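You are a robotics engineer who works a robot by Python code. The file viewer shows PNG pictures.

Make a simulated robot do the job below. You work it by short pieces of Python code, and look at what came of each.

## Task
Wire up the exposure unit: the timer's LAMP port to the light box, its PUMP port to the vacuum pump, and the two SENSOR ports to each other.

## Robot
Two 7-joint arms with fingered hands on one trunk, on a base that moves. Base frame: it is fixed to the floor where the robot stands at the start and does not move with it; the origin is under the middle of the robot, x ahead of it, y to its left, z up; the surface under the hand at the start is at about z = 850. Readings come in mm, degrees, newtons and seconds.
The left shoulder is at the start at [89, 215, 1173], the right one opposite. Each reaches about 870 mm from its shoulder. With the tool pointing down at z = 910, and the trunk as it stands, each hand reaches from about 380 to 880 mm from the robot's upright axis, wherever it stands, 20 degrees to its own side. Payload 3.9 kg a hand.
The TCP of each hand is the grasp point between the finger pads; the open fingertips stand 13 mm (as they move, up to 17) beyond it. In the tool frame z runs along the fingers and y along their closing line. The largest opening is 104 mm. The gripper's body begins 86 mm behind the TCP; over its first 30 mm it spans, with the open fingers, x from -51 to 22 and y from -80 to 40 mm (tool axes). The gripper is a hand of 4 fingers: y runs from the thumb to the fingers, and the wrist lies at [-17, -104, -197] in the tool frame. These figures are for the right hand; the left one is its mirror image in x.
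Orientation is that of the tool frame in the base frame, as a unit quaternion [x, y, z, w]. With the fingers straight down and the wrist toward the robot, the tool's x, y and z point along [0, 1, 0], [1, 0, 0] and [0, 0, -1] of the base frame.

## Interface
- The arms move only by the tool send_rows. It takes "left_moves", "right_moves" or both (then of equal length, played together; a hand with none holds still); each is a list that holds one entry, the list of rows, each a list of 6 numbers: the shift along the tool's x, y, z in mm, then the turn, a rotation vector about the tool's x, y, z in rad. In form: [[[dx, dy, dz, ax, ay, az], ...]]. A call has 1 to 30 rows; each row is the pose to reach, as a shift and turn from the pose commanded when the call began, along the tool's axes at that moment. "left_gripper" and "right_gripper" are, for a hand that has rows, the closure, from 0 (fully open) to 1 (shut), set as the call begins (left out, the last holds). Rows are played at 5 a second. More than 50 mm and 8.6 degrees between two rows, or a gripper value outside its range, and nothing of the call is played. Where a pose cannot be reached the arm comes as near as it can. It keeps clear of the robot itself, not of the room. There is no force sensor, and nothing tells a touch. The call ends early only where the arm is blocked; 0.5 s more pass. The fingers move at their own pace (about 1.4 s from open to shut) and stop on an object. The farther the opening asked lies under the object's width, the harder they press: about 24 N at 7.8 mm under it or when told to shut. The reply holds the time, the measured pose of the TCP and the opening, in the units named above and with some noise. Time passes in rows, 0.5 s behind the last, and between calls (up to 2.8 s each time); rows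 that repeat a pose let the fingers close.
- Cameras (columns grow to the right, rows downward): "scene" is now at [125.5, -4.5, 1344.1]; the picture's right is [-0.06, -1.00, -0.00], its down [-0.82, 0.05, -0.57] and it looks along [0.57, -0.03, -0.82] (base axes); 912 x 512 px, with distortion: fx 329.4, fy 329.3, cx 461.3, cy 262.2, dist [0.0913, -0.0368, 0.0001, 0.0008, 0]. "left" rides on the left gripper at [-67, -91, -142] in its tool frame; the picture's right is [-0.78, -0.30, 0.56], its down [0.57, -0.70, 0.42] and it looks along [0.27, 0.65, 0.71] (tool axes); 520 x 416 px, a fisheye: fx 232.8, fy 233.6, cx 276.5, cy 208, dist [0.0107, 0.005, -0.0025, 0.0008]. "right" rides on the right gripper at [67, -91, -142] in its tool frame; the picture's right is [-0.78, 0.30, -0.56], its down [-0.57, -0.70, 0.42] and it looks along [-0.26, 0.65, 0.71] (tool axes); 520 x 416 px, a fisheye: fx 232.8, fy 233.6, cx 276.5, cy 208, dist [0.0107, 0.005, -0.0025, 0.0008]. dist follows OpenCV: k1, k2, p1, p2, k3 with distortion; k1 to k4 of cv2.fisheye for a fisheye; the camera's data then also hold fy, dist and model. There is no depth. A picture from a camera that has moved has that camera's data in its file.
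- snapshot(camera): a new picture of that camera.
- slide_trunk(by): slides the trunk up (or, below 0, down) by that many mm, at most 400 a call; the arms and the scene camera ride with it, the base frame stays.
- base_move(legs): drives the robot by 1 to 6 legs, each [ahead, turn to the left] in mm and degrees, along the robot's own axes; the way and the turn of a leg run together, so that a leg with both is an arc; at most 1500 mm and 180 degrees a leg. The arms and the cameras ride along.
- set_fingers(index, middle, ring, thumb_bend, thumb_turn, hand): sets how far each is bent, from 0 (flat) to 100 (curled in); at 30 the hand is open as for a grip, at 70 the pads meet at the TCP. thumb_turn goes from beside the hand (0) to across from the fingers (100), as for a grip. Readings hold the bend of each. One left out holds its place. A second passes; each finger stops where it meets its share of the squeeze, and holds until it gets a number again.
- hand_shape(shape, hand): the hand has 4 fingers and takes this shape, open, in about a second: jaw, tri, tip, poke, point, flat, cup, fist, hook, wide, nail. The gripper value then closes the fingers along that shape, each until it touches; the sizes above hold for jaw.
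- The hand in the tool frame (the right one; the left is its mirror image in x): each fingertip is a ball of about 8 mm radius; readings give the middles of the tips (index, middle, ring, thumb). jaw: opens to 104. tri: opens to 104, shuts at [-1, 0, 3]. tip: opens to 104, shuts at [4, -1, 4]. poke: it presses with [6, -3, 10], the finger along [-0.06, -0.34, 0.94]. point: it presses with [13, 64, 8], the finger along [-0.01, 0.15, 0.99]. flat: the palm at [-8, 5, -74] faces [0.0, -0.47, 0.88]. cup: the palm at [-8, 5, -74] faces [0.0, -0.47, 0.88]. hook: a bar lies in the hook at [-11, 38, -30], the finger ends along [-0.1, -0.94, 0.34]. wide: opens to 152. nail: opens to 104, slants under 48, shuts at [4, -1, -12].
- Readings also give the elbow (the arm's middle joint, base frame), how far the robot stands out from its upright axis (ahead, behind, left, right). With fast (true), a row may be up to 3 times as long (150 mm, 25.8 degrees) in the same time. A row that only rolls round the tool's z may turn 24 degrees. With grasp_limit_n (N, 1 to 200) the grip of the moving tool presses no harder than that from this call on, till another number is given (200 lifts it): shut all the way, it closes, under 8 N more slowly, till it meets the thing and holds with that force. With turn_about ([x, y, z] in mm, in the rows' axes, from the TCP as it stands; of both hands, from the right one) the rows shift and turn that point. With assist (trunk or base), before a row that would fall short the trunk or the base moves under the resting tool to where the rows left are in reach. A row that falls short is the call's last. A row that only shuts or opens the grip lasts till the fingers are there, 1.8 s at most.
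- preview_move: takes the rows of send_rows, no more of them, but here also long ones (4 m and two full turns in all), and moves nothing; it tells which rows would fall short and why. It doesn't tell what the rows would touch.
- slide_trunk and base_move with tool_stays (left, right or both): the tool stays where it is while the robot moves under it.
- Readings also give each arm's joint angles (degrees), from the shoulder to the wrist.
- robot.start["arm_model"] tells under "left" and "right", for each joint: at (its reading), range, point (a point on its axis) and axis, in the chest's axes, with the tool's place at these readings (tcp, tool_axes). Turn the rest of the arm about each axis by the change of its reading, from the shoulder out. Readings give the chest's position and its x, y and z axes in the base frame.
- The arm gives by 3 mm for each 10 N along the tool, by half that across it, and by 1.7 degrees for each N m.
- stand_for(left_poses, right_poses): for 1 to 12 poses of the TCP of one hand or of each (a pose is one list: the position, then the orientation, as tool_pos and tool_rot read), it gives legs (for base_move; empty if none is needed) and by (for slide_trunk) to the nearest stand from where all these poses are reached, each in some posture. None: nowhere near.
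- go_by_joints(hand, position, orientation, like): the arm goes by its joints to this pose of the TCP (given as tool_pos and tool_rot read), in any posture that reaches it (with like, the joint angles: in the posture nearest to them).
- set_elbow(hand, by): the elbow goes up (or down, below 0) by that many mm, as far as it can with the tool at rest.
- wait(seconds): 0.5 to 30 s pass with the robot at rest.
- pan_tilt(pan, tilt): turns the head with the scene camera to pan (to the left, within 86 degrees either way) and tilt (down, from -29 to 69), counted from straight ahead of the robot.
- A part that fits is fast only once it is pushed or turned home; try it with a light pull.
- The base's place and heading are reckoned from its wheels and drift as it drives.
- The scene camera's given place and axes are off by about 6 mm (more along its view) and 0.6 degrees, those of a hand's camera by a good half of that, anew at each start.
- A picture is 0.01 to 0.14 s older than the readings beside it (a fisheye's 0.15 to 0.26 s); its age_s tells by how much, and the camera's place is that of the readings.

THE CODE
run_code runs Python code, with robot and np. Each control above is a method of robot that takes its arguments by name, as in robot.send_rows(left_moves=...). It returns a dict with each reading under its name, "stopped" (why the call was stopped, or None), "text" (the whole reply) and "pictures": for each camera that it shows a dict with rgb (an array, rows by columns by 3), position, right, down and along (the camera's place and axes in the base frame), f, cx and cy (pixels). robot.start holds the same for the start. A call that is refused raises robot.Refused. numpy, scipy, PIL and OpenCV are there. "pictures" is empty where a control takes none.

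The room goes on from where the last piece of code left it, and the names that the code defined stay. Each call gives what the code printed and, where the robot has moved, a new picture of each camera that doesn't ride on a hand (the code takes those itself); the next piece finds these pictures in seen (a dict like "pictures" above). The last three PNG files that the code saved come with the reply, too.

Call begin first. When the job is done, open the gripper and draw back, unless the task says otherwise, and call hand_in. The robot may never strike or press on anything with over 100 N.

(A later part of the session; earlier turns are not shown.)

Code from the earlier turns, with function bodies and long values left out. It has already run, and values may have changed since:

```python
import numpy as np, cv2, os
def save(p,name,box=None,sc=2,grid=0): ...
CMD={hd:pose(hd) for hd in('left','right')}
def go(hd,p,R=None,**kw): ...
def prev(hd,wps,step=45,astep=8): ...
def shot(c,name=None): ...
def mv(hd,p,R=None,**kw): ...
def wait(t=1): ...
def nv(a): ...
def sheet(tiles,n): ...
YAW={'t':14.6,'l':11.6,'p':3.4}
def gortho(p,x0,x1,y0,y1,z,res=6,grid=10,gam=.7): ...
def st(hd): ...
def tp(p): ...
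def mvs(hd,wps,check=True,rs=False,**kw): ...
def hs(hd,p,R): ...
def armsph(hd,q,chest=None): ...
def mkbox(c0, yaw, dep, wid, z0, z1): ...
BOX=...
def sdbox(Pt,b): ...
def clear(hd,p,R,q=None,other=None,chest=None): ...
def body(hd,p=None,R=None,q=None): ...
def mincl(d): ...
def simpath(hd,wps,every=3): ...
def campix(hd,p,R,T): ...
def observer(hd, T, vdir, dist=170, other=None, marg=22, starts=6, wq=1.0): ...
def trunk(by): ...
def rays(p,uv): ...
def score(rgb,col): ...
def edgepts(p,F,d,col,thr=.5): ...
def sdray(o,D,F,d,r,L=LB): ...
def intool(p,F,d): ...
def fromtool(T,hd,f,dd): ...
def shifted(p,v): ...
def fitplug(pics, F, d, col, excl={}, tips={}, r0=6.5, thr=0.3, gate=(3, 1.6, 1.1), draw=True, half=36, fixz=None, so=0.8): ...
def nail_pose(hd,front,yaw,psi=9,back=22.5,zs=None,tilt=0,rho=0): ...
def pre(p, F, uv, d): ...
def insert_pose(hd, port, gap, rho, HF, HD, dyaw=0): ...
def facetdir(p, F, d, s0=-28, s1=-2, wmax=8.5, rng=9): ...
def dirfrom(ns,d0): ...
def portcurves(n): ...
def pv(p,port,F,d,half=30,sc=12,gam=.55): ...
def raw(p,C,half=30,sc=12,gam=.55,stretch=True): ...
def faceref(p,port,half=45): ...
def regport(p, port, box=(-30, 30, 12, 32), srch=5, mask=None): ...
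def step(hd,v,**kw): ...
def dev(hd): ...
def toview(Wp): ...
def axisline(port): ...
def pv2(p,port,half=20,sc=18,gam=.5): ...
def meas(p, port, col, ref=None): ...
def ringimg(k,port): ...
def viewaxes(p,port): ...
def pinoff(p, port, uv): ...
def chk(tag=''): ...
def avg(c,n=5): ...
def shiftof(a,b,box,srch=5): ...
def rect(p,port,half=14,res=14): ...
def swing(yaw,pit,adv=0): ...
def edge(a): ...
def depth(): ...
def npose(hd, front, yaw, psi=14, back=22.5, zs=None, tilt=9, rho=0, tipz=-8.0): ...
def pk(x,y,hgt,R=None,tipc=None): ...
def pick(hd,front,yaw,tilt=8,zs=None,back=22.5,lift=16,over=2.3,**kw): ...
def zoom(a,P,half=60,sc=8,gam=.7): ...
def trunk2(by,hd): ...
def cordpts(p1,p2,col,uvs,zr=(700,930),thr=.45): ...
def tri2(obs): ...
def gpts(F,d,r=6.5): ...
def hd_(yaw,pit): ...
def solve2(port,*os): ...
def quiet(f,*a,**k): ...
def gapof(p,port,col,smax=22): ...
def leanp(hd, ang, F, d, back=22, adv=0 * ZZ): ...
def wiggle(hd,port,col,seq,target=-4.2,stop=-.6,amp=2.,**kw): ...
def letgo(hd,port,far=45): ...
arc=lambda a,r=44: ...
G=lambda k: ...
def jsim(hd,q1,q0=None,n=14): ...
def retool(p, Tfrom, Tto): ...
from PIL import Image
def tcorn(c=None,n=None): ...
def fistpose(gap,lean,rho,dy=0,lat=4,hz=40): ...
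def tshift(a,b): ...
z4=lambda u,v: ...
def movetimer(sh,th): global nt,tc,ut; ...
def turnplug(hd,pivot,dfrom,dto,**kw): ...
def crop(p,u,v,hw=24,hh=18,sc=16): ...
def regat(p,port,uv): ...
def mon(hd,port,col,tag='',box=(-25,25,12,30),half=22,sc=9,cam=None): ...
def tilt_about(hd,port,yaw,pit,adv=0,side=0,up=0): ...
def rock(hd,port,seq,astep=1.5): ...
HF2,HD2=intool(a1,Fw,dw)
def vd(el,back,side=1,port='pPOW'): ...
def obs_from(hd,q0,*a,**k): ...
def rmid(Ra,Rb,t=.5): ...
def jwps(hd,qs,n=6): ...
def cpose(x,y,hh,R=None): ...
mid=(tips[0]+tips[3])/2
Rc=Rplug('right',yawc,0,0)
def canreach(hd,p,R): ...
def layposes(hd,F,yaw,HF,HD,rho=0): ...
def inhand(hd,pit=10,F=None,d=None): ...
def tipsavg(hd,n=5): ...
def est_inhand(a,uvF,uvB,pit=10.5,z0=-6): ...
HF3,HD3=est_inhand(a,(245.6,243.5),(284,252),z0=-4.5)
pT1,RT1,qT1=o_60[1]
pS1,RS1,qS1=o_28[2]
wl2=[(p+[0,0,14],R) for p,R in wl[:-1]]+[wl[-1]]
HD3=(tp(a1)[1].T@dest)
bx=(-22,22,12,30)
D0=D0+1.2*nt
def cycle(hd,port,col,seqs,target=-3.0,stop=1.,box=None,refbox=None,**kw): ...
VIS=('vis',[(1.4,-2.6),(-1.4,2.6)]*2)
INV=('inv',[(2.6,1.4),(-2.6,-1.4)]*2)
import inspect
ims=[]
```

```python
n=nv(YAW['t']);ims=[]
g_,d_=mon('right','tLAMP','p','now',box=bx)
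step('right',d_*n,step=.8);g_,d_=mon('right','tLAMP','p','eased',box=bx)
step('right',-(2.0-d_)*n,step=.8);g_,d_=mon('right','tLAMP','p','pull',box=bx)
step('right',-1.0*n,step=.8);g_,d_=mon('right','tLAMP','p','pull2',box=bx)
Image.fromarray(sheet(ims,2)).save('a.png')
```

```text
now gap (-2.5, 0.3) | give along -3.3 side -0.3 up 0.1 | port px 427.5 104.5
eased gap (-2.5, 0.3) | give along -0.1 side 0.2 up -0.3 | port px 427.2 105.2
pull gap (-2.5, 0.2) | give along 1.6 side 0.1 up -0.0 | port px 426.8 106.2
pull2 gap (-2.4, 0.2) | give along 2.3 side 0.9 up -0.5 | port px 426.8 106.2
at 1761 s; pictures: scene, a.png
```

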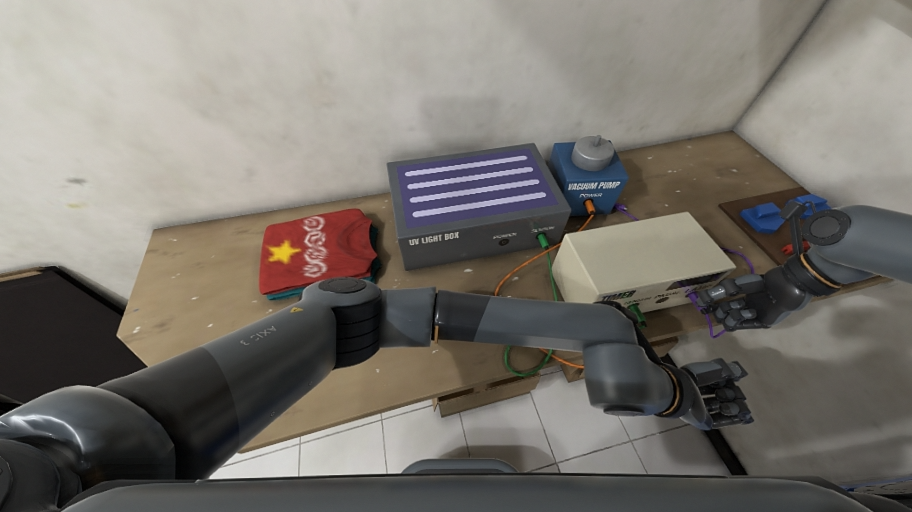

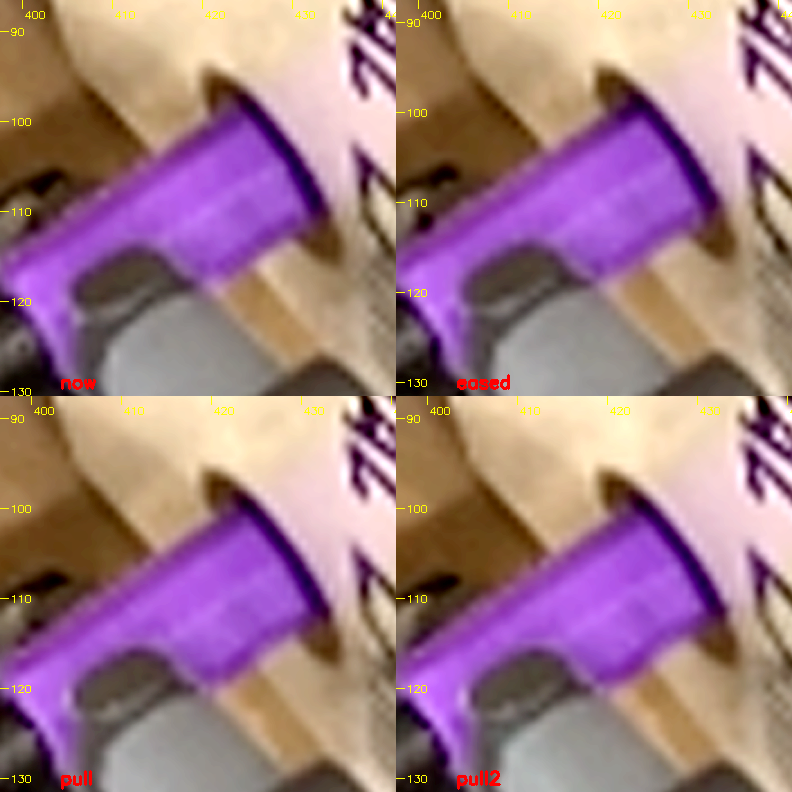

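```python
ims=[]
step('right',(d_+3.0)*n,step=1.0);g_,d_=mon('right','tLAMP','p','press',box=bx)
rock('right','tLAMP',[(1.2,0),(-1.2,0),(0,1.2),(0,-1.2)]);g_,d_=mon('right','tLAMP','p','rock',box=bx)
step('right',(d_+.3)*n,step=.8);g_,d_=mon('right','tLAMP','p','eased',box=bx)
go('right',CMD['right'][0],hold=5,grip=0.8,verbose=False);st('right');g_,d_=mon('right','tLAMP','p','open',box=bx)
Image.fromarray(sheet(ims,2)).save('a.png')
l=shot('left');r=shot('right');save(l,'b.png',sc=2);save(r,'c.png',sc=2)
```

```text
press gap (-2.5, 0.3) | give along -2.0 side -0.3 up -0.2 | port px 427.7 104.4
rock gap (-2.5, 0.3) | give along -2.2 side -0.1 up -1.0 | port px 427.4 105.2
eased gap (-2.3, 0.2) | give along -0.3 side 0.0 up 0.0 | port px 427.1 105.7
right [ 402.2 -417.2  891.8] w 21.8 [[9.1, 17.2, -12.2], [-11.1, -2.3, -46.3], [-29.7, -7.5, -53.9], [-0.1, -19.3, -12.9]] [72.0, 93.0, 95.0, 50.0, 100.0]
open gap (-2.4, 0.1) | give along -0.3 side -0.3 up -0.1 | port px 427.2 105.7
at 1770 s; pictures: scene, a.png, b.png, c.png
```

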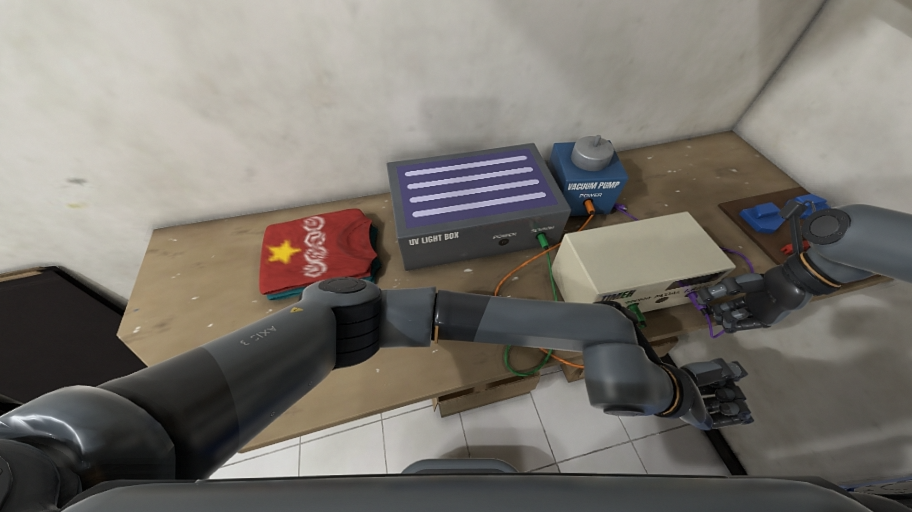

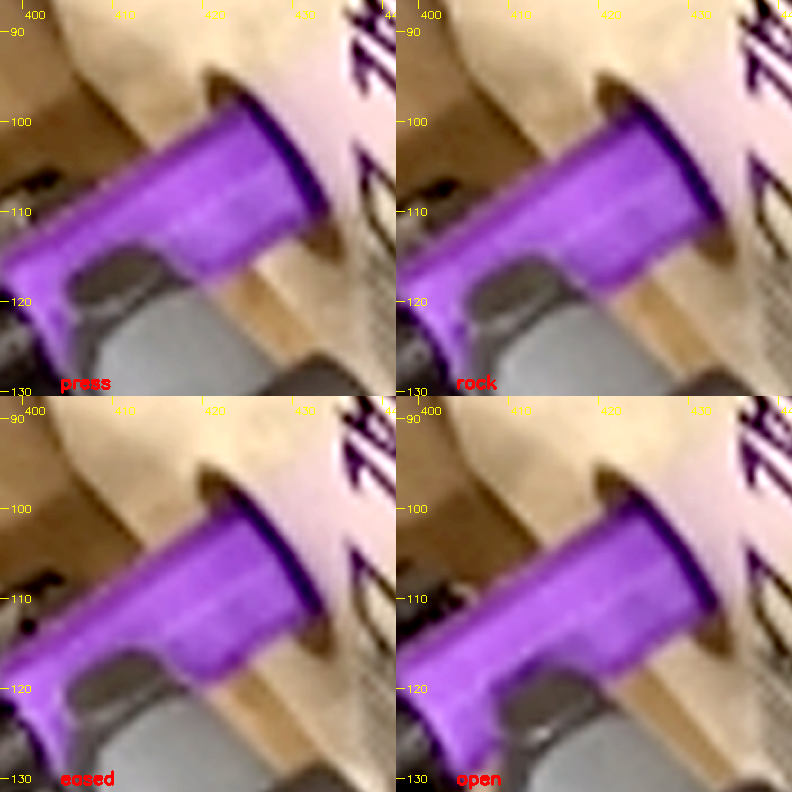

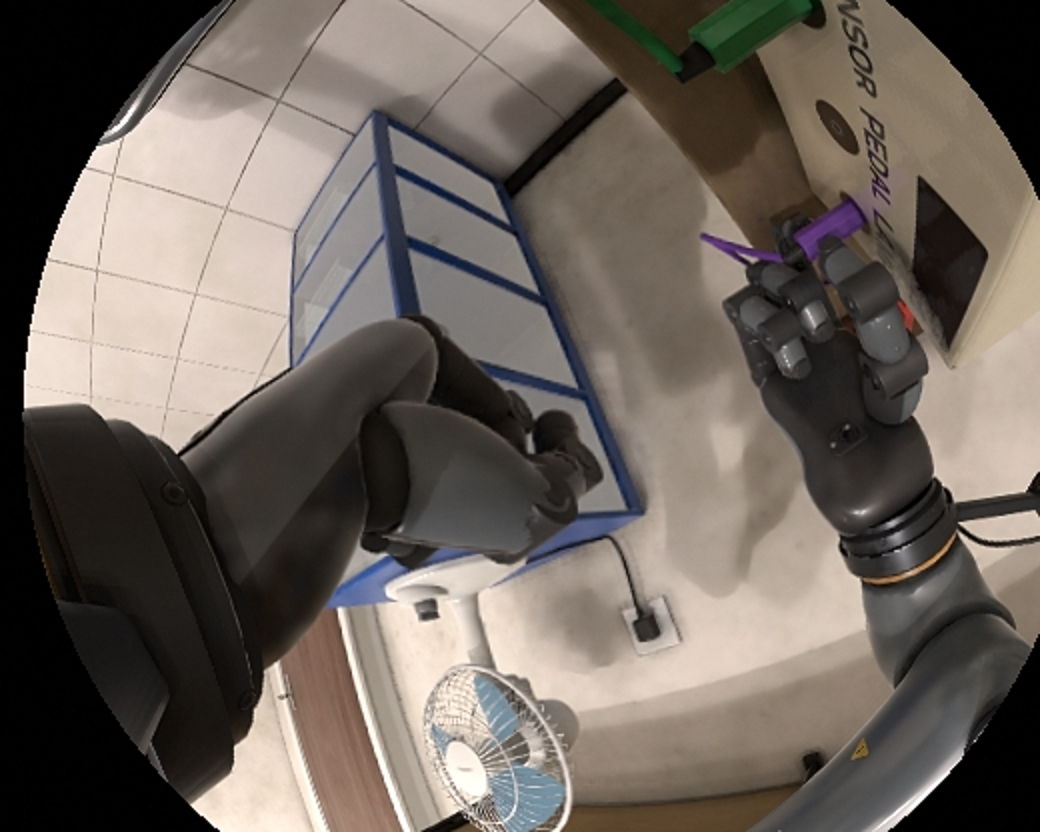

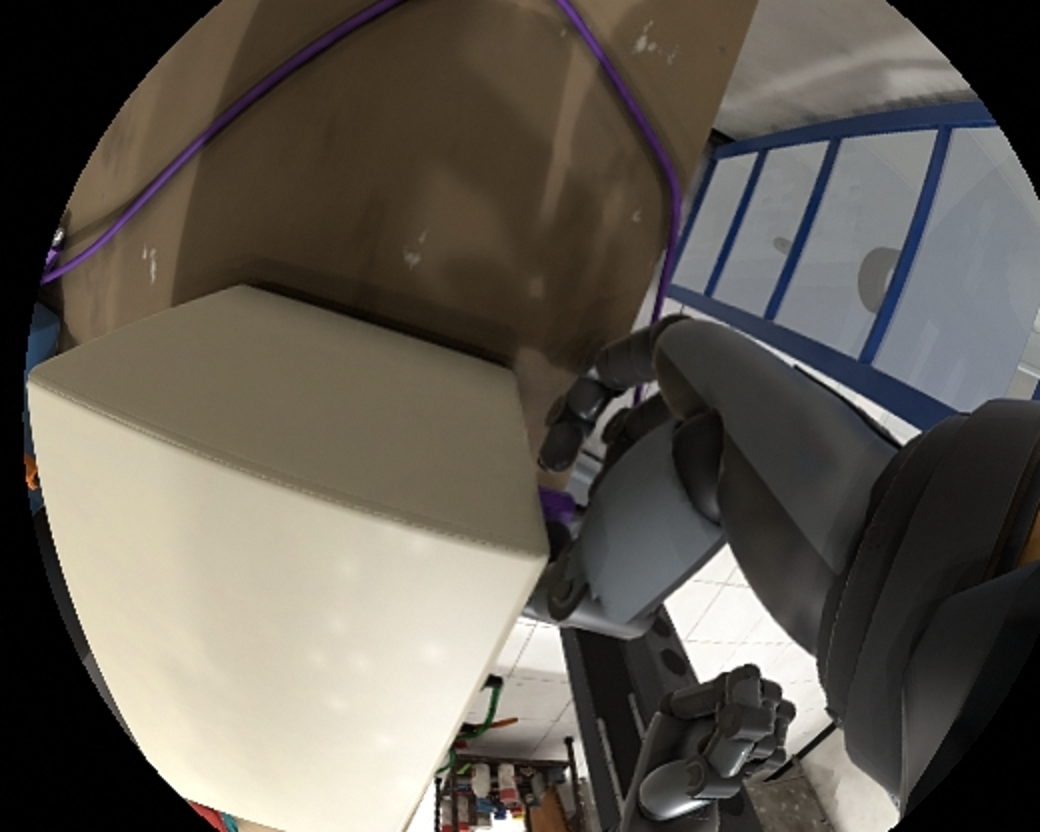

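```python
p,R=CMD['right'];print(np.round(R,2))
go('right',p-12*R[:,2]-1*n,step=3,verbose=False)
go('right',p-30*R[:,2]-4*n,step=5,verbose=False)
ims=[];mon('right','tLAMP','p','out',box=bx,half=45,sc=8)
Image.fromarray(ims[0]).save('a.png');l=shot('left');save(l,'b.png',box=(300,20,520,260),sc=4)
```

```text
[[ 1.  -0.1  0. ]
 [-0.1 -0.6  0.8]
 [-0.1 -0.8 -0.6]]
out gap (-2.5, 0.1) | give along 0.2 side -0.7 up -0.2 | port px 427.1 105.7
at 1773 s; pictures: scene, a.png, b.png
```

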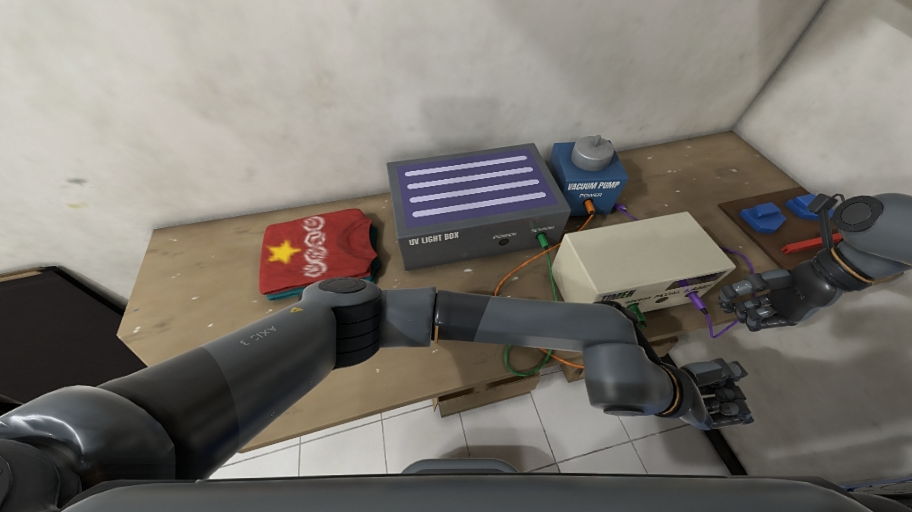

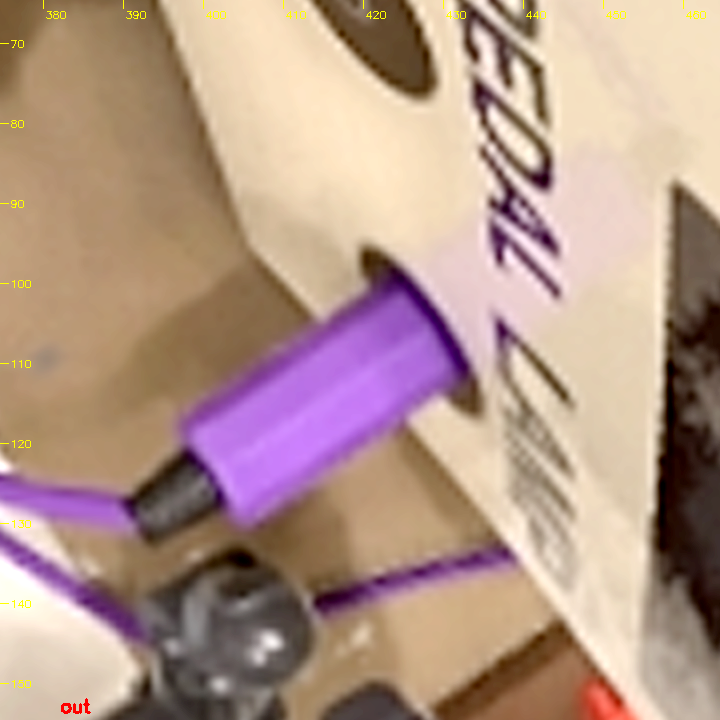

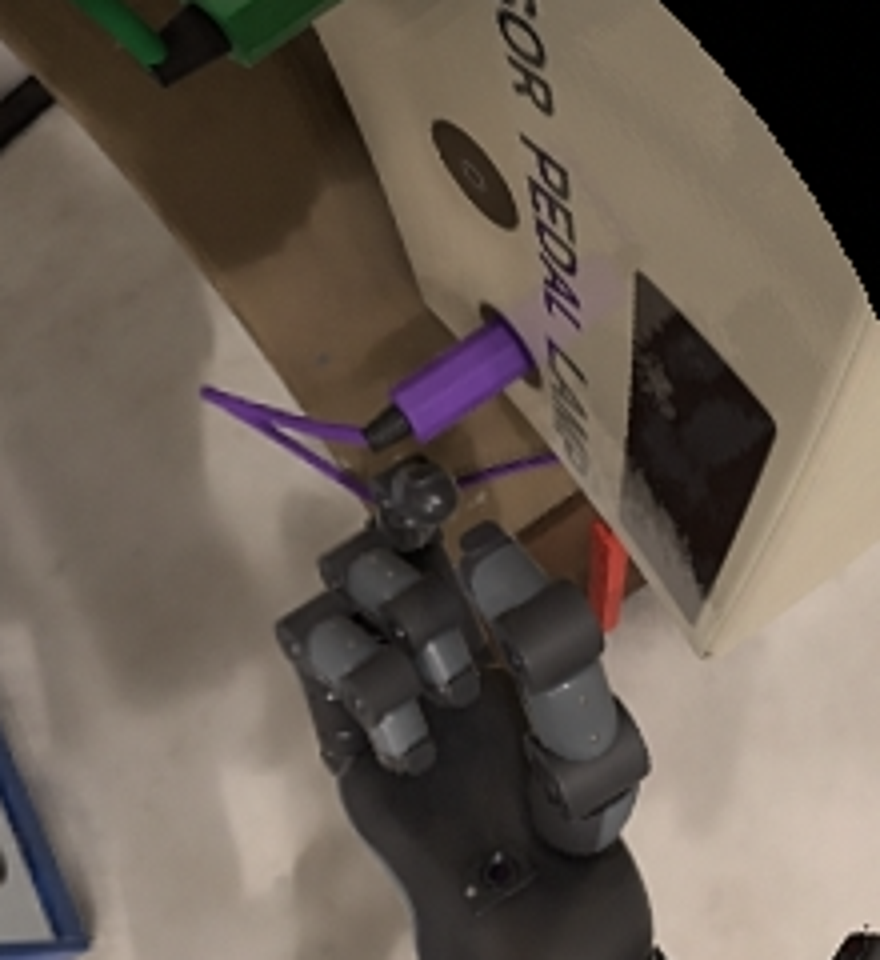

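```python
p,R=CMD['right']
mv('right',p-15*R[:,2]+[0,-10,60],step=12)
mv('right',CMD['right'][0]+[10,-20,70],step=20)
print(pT1,pS1,len(wl2),[np.round(w[0]) for w in wl2])
print(CMD['left'][0])
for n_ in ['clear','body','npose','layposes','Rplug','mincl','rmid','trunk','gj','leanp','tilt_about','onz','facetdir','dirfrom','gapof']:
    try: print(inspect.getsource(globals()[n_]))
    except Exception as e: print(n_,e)
print(BOX)
```

```text
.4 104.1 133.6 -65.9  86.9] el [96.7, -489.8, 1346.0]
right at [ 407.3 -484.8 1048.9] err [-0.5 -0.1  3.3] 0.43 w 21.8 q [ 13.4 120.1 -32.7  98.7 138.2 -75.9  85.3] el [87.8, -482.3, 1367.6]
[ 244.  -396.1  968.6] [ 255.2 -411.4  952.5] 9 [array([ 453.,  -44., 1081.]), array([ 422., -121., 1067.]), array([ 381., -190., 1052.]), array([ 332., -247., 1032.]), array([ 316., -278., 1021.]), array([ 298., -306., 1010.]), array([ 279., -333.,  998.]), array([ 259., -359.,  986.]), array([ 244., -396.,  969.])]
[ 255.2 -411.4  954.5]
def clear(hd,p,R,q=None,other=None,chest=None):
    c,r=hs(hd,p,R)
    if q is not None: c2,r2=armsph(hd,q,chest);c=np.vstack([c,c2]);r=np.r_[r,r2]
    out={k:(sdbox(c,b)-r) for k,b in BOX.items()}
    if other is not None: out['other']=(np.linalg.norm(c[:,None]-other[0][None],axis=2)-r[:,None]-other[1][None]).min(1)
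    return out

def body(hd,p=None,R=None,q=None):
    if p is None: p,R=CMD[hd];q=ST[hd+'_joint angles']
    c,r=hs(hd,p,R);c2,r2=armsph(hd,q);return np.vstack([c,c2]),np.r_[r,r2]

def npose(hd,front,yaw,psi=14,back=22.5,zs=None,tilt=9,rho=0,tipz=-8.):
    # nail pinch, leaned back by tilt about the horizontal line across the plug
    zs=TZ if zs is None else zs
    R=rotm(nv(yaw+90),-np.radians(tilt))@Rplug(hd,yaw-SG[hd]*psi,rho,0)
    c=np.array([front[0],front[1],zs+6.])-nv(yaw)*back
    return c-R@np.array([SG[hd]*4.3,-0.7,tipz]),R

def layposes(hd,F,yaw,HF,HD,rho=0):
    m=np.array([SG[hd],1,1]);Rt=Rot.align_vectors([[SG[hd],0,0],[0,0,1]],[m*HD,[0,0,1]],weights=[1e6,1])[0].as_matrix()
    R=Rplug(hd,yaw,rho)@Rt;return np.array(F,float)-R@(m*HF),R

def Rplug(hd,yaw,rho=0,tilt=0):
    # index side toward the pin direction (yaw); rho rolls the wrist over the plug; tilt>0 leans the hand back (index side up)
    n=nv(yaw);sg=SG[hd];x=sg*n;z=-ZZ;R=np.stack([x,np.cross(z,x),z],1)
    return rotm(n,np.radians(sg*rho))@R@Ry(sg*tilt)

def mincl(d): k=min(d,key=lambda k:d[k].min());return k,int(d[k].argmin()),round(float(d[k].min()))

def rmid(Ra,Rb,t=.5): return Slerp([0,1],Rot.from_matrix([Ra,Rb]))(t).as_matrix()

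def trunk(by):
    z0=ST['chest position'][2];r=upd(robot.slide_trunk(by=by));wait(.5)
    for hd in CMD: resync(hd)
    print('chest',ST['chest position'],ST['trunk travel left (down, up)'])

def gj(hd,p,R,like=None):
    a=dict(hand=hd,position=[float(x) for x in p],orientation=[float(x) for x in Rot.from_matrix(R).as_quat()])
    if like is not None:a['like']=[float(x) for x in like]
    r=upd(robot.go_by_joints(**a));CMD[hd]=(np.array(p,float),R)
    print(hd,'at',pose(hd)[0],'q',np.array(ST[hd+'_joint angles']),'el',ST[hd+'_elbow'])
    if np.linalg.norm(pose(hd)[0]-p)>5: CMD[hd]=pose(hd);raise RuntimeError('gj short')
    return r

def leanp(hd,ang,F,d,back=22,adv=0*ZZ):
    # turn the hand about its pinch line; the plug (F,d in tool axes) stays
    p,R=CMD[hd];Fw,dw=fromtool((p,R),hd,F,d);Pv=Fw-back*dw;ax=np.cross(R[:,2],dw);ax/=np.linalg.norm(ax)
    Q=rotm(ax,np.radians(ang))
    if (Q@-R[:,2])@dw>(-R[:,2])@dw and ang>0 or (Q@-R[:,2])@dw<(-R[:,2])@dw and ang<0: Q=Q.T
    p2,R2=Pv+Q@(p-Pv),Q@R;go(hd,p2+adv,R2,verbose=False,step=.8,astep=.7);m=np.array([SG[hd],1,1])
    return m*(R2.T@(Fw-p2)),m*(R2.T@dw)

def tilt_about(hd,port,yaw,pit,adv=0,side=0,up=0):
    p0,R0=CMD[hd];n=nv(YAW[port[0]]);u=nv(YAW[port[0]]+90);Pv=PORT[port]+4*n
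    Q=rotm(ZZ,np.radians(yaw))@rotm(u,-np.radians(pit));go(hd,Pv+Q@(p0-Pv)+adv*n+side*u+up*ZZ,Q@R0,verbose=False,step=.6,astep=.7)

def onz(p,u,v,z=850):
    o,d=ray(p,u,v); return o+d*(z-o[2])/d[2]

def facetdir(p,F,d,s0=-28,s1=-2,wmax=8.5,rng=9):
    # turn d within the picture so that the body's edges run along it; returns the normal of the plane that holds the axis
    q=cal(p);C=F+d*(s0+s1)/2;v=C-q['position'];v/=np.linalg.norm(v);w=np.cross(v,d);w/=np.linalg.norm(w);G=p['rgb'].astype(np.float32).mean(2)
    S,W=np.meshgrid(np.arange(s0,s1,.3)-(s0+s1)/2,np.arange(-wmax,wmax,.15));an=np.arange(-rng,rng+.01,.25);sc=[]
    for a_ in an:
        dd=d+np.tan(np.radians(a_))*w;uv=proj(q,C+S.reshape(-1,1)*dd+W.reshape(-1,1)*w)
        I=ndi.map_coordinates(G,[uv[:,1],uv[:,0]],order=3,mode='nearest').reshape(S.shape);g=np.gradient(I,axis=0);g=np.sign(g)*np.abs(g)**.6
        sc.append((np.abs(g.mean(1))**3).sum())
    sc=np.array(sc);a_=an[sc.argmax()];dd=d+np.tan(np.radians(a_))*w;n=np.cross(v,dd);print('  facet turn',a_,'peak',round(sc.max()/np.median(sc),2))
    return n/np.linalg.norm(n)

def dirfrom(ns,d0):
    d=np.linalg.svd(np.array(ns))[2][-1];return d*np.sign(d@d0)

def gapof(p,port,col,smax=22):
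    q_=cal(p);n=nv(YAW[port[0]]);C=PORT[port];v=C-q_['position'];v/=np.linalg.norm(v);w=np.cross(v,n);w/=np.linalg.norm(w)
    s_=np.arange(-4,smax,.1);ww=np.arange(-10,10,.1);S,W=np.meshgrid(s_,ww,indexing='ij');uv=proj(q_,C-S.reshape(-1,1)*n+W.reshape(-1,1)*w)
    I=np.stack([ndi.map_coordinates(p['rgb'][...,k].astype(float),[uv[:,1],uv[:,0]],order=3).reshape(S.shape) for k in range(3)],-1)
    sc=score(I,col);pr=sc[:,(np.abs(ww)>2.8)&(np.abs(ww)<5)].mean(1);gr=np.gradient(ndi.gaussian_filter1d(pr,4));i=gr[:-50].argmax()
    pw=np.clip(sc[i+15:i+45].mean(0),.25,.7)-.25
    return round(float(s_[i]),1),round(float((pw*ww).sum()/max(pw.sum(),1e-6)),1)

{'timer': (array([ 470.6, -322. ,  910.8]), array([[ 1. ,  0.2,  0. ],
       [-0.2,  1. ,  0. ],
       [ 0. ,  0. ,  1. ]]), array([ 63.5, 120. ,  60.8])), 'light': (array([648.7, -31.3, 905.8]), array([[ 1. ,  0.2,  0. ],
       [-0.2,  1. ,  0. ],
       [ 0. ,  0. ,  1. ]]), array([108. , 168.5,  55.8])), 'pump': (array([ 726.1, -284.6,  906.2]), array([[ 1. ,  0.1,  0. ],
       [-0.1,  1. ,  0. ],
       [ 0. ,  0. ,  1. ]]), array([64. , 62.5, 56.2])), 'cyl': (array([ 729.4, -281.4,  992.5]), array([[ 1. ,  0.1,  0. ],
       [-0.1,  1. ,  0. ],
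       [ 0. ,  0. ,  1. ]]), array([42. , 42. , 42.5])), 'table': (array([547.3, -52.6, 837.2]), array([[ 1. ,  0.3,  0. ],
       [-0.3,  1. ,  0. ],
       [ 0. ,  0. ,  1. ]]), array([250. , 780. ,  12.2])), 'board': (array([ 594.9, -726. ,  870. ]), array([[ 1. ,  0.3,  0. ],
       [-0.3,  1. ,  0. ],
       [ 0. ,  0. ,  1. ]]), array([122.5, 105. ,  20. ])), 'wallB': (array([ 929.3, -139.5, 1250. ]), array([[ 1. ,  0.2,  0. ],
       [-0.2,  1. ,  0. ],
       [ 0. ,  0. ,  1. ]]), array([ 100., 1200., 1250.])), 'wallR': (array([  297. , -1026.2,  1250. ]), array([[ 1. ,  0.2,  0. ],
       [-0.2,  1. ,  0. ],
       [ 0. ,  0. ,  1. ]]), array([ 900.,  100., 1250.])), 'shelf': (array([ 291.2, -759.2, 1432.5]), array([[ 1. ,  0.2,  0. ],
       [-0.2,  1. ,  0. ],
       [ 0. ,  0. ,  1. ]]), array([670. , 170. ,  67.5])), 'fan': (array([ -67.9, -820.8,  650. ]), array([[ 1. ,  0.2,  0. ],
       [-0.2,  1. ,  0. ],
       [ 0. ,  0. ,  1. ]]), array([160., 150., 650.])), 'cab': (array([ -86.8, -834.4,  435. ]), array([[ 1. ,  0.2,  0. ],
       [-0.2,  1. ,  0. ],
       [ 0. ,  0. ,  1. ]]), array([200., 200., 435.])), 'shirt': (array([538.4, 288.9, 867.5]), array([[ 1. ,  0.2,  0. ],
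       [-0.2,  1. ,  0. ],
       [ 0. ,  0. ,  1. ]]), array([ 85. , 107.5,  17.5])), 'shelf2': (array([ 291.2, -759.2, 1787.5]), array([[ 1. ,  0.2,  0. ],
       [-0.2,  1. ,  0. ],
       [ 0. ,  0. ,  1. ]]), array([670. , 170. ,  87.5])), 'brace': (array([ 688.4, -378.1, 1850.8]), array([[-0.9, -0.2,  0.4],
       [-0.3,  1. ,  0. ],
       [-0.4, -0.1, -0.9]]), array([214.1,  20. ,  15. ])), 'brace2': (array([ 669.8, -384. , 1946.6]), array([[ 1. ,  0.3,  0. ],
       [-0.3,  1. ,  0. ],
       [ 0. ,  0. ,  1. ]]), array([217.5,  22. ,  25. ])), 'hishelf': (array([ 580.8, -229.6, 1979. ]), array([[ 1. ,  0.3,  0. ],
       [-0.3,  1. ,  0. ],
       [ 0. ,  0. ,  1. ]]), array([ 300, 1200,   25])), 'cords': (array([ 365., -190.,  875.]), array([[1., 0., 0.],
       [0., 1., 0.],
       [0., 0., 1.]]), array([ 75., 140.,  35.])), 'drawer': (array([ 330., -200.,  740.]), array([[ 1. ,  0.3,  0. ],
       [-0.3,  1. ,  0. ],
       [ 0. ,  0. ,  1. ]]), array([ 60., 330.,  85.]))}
at 1776 s; pictures: scene
```

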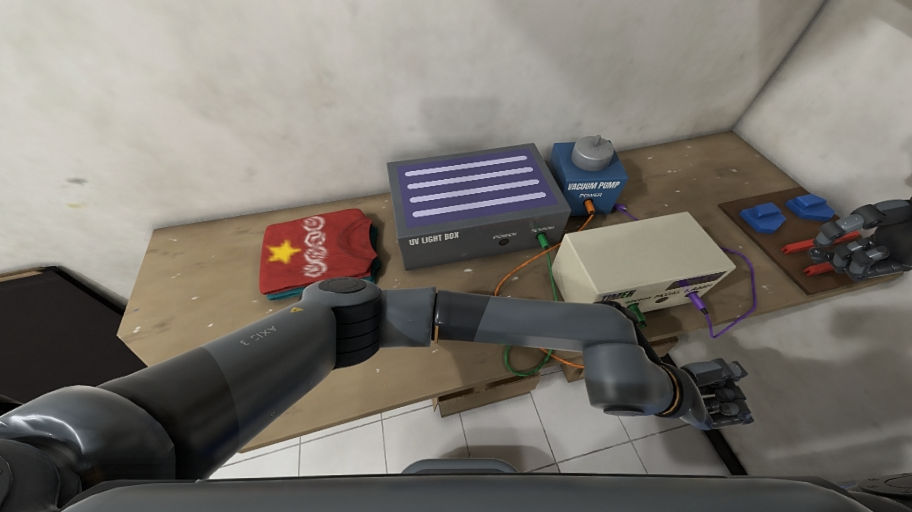

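```python
wb=[(pT1+[0,0,14],RT1)]+[(w[0]+[0,0,10],w[1]) for w in wl2[::-1][1:]]
w_=simpath('left',wb)
```

```text
[ 253. -409.  959.] 0.0 [  58.   -3.  -82.   79. -120.   21.   -1.] el [ 310.  139. 1072.] ('cords', 3, 14)
[ 248. -401.  973.] 0.0 [ 78.  -2. -88.  77. -88.  26. -26.] el [ 348.  116. 1161.] ('cords', 3, 16)
[ 251. -377.  989.] 0.0 [ 87.   1. -87.  78. -78.  38. -39.] el [ 358.  115. 1202.] ('cords', 4, 29)
[ 279. -333. 1008.] 0.0 [ 86.  10. -85.  85. -78.  44. -37.] el [ 372.  156. 1215.] ('cords', 4, 46)
[ 307. -292. 1026.] 0.0 [ 86.  18. -82.  90. -77.  50. -35.] el [ 378.  194. 1228.] ('timer', 3, 41)
[ 332. -247. 1042.] 0.0 [ 87.  26. -81.  96. -76.  54. -34.] el [ 380.  233. 1245.] ('timer', 4, 42)
[ 381. -190. 1062.] 0.0 [ 89.  36. -80.  99. -73.  59. -31.] el [ 372.  281. 1268.] ('timer', 6, 70)
[ 422. -121. 1077.] 0.0 [ 91.  47. -81. 102. -70.  64. -29.] el [ 355.  327. 1294.] ('timer', 10, 118)
[ 453.  -44. 1091.] 0.0 [ 94.  58. -83. 105. -69.  70. -26.] el [ 326.  370. 1320.] ('light', 6, 124)
worst ('cords', 3, 11)
at 1776 s; pictures: none, as the robot has not moved
```

```python
mvs('left',wb,step=25,astep=6)
mv('left',[440,130,1130],step=30)
wait(1);s=avg('scene',3);save(s,'a.png',box=(440,110,840,400),sc=3,grid=20)
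```

```text
left at [ 451.   -41.4 1091.9] err [-1.9  2.7  1.3] 0.23 w 0.0 q [ 96.5  59.4 -85.9 106.2 -66.7  67.8 -27.2] el [324.9, 372.3, 1329.1]
left at [ 441.4  132.2 1131.2] err [1.4 2.2 1.2] 0.23 w 0.0 q [ 89.3  92.  -81.2 115.8 -60.4  76.8 -49.8] el [195.9, 472.9, 1336.2]
at 1785 s; pictures: scene, a.png
```

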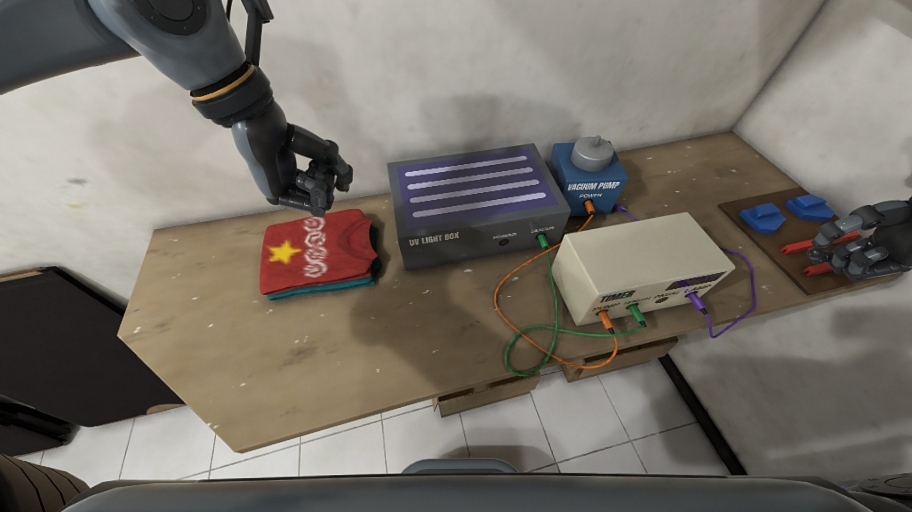

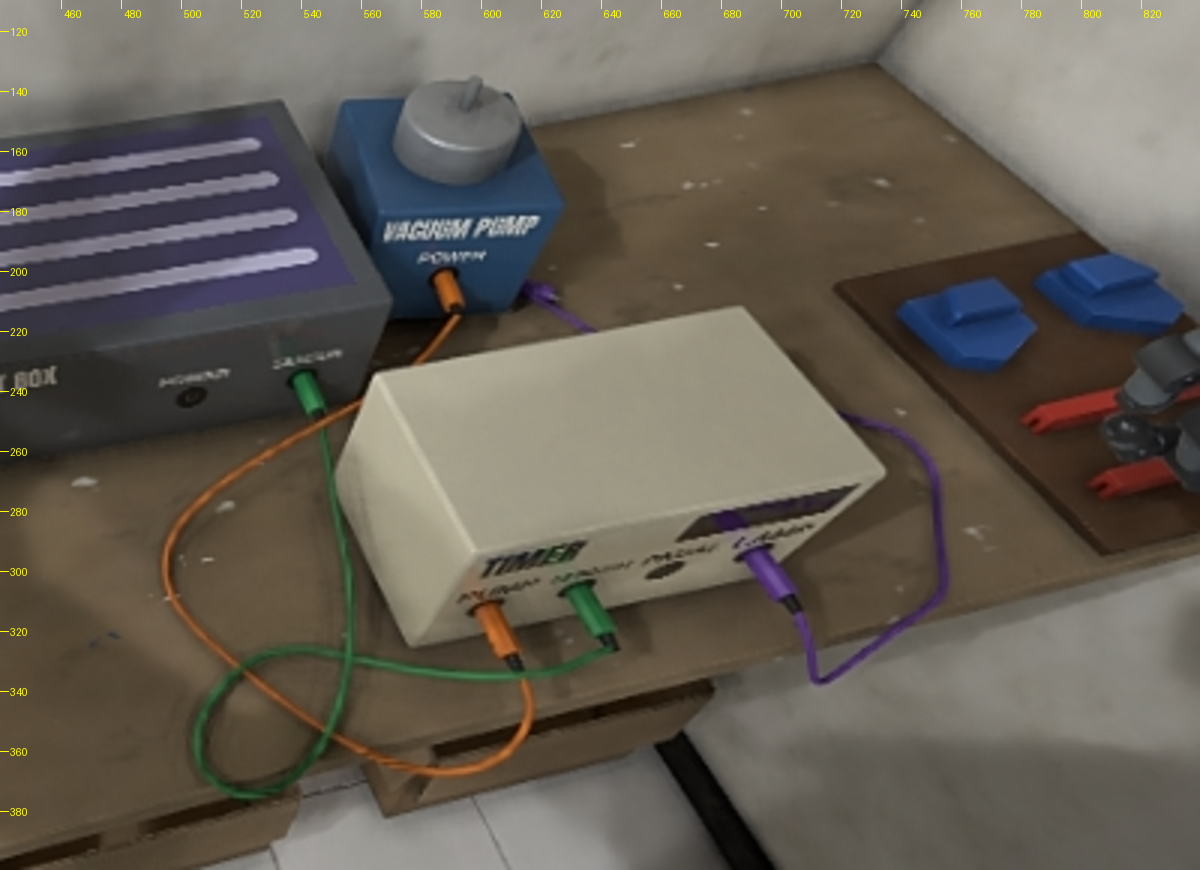

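```python
print(np.round(Rc,2),mid)
print(HF3,HD3,HF2,HD2)
for yaw in (0,15,30,45,60,75):
    print('yaw',yaw)
    for x in range(720,500,-20):
        row=''
        for y in range(-420,-621,-20):
            p,R=npose('right',(x,y),yaw,tilt=11,back=23,psi=11);c=clear('right',p,R);c.pop('table');m=min(v.min() for v in c.values());row+='%4d'%m
        print(x,row)
```

```text
[[-0.2  1.   0. ]
 [ 1.   0.2  0. ]
 [ 0.   0.  -1. ]] [ 3.5 -0.7  3.4]
[25.9 -8.5 -4.1] [ 0.9 -0.2  0.2] [25.9 -9.6 -6.6] [ 0.9 -0.3  0.2]
yaw 0
720  -31 -30 -19  -4  13  16  -2 -22 -33 -34 -34
700  -12 -10  -3   8  23  21   2 -17 -33 -33 -34
680   -8   8  14  22  21  26   7 -12 -31 -33 -34
660   -9  10   7   3   2  10  12  -7 -26 -33 -34
640  -10  -7 -10 -14 -14  -3  10  -2 -21 -33 -34
620  -24 -27 -26 -28 -26 -11   6   2 -16 -33 -33
600  -42 -46 -32 -29 -28 -15   2   7 -11 -31 -33
580  -60 -55 -36 -29 -29 -19  -1  10  -6 -26 -33
560  -60 -60 -40 -29 -29 -22  -5   9  -1 -21 -33
540  -60 -60 -45 -29 -29 -25  -9   8   3 -16 -33
520  -71 -60 -49 -30 -29 -27 -13   4   8 -11 -30
yaw 15
720  -12   0  11  25  21   1 -17 -33 -34 -34 -34
700  -13   6  22  26  26   6 -12 -31 -33 -34 -34
680  -14   5   8   6  12  11  -7 -26 -33 -34 -34
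660   -1  -5 -10 -11  -2   9  -2 -21 -33 -34 -34
640  -19 -22 -25 -25 -12   5   2 -16 -33 -33 -34
620  -31 -33 -29 -28 -16   0   7 -11 -31 -33 -34
600  -50 -38 -29 -29 -20  -3   9  -6 -26 -33 -34
580  -60 -42 -29 -29 -23  -7   8  -1 -21 -33 -34
560  -60 -47 -29 -29 -26 -11   6   3 -16 -33 -33
540  -62 -51 -32 -29 -28 -15   2   8 -11 -30 -33
520  -66 -56 -36 -29 -29 -19  -1  10  -6 -25 -33
yaw 30
720  -12   7  23  27  11  -7 -21 -30 -34 -34 -34
700  -13   6  16  16  13  -5 -24 -33 -34 -34 -34
680    0  -1  -2   4  10   0 -19 -33 -34 -34 -34
660  -14 -18 -19  -8   8   4 -14 -33 -34 -34 -34
640  -28 -29 -28 -14   3   9  -9 -29 -33 -34 -34
620  -35 -29 -29 -18   0  11  -4 -24 -33 -34 -34
600  -42 -29 -29 -21  -5   9   0 -19 -33 -34 -34
580  -47 -29 -29 -24  -9   7   5 -14 -33 -34 -34
560  -51 -32 -29 -27 -13   4  10  -9 -28 -33 -34
540  -56 -36 -29 -28 -16   0  11  -4 -23 -33 -34
520  -60 -41 -29 -29 -20  -2  10   0 -18 -33 -34
yaw 45
720   -7  12  19  23  12  -4 -20 -25 -30 -34 -34
700    3  12  11  14   6 -13 -27 -34 -34 -34 -34
680   -5  -6   2  11   9  -9 -28 -34 -34 -34 -34
660  -22 -22  -8   8  15  -4 -23 -33 -34 -34 -34
640  -29 -27 -13   4  15   0 -18 -33 -34 -34 -34
620  -29 -28 -17   0  13   5 -13 -33 -34 -34 -34
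600  -29 -29 -20  -3   4  10  -8 -28 -33 -34 -34
580  -36 -29 -23  -7   3   8  -3 -23 -33 -34 -34
560  -40 -29 -26 -11   3   6   1 -18 -33 -34 -34
540  -45 -29 -28 -15   1   4   6 -13 -32 -34 -34
520  -49 -30 -28 -18   0   3  11  -8 -27 -33 -34
yaw 60
720   10  19  24  29  13   0  -6 -11 -16 -23 -33
700   10  11  17  27   8 -10 -25 -30 -34 -34 -34
680   -4   5  15  25   5 -14 -31 -34 -34 -34 -34
660  -19  -5  11  22   9  -9 -28 -34 -34 -34 -34
640  -25 -10   7  15  14  -4 -23 -34 -34 -34 -34
620  -28 -14   3   5   6   0 -18 -33 -34 -34 -34
600  -29 -18   0   3   4   5 -13 -33 -34 -34 -34
580  -29 -21  -5   3   3  10  -8 -28 -34 -34 -34
560  -30 -24  -9   3   3   9  -3 -23 -33 -34 -34
540  -34 -27 -13   3   3   7   1 -18 -33 -34 -34
520  -39 -28 -16   2   3   5   6 -13 -32 -34 -34
yaw 75
720   19  31  43  34  21  12   8   4 -15 -29 -34
700   15  24  36  27  10  -4  -9 -14 -19 -29 -34
680   11  20  33  26   7 -11 -28 -33 -34 -34 -34
660   -1  15  20  19   9 -10 -29 -34 -34 -34 -34
640   -7  10   7   7  14  -5 -24 -34 -34 -34 -34
620  -11   3   3   4  12   0 -19 -34 -34 -34 -34
600  -15   2   3   3  10   4 -14 -33 -34 -34 -34
580  -19  -2   3   3   7   9  -9 -29 -34 -34 -34
560  -22  -6   3   3   5  14  -4 -24 -34 -34 -34
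540  -25 -10   3   3   4  13   0 -19 -34 -34 -34
520  -28 -14   3   3   3  11   5 -14 -33 -34 -34
at 1785 s; pictures: none, as the robot has not moved
```

```python
R0_=CMD['right'][1]
wps=[([480,-490,1080],rmid(R0_,Rc,.4)),([590,-490,1050],Rc)]
simpath('right',wps);prev('right',wps)
```

```text
[ 420. -486. 1051.] 0.0 [ 57. 115. -71. 101. 127. -78.  84.] el [  83. -493. 1344.] ('shelf', 17, 30)
[ 456. -488. 1069.] 0.0 [ 51. 112. -59. 100. 118. -75.  69.] el [  98. -495. 1338.] ('shelf', 18, 23)
[ 492. -490. 1077.] 0.0 [ 11. 103. -11.  98. 106. -75.  53.] el [ 108. -504. 1302.] ('shelf', 0, 13)
[ 529. -490. 1067.] 0.0 [ 16.  98. -15.  98.  97. -68.  35.] el [ 120. -508. 1276.] ('shelf', 0, 25)
[ 566. -490. 1057.] 0.0 [ 18.  91. -14.  97.  91. -61.  14.] el [ 132. -508. 1244.] ('shelf', 0, 42)
[ 590. -490. 1050.] 0.0 [ 19.  85. -12.  94.  88. -59.  -3.] el [ 142. -506. 1217.] ('shelf', 0, 56)
worst ('shelf', 0, 10)
every row is in reach
right fingertips at the last pose, as now bent (base frame): [[605.0, -477.0, 1063.0], [590.0, -501.0, 1097.0], [591.0, -521.0, 1105.0], [572.0, -495.0, 1064.0]]
at 1785 s; pictures: scene
```

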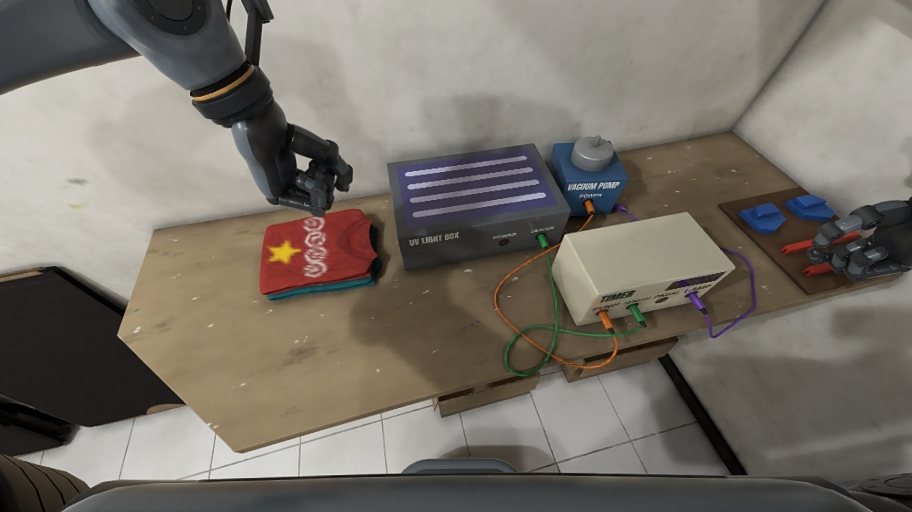

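```python
wps=[([440,-455,1040],rmid(R0_,Rc,.12)),([490,-440,1040],rmid(R0_,Rc,.45)),([590,-470,1030],Rc)]
w_=simpath('right',wps)
if w_[2]>25:
    mvs('right',wps,step=25,astep=6);wait(.5);r=avg('right',4);save(r,'a.png',sc=2,grid=20)
    Image.fromarray(gortho(r,480,760,-620,-320,852,res=3.4,grid=20)).save('b.png')
```

```text
[ 424. -470. 1043.] 0.0 [ 56. 115. -70. 104. 126. -76.  87.] el [  85. -494. 1342.] ('shelf', 17, 38)
[ 460. -449. 1040.] 0.0 [ 41. 111. -50. 106. 117. -71.  76.] el [ 102. -497. 1332.] ('timer', 10, 45)
[ 490. -440. 1040.] 0.0 [  7. 102. -11. 107. 102. -71.  64.] el [ 107. -507. 1291.] ('timer', 10, 47)
[ 523. -450. 1037.] 0.0 [ 15.  97. -18. 105.  94. -65.  46.] el [ 119. -508. 1273.] ('timer', 10, 51)
[ 557. -460. 1033.] 0.0 [ 17.  92. -18. 102.  88. -59.  25.] el [ 128. -509. 1248.] ('timer', 10, 57)
[ 590. -470. 1030.] 0.0 [ 17.  84. -15.  98.  85. -56.   1.] el [ 140. -506. 1212.] ('timer', 9, 68)
worst ('shelf', 17, 38)
right at [ 591.5 -468.7 1027.9] err [ 1.5  1.3 -2.1] 0.34 w 21.8 q [ 22.3  89.2 -22.9  97.9  89.3 -51.6   1.2] el [141.4, -508.4, 1233.9]
at 1790 s; pictures: scene, a.png, b.png
```

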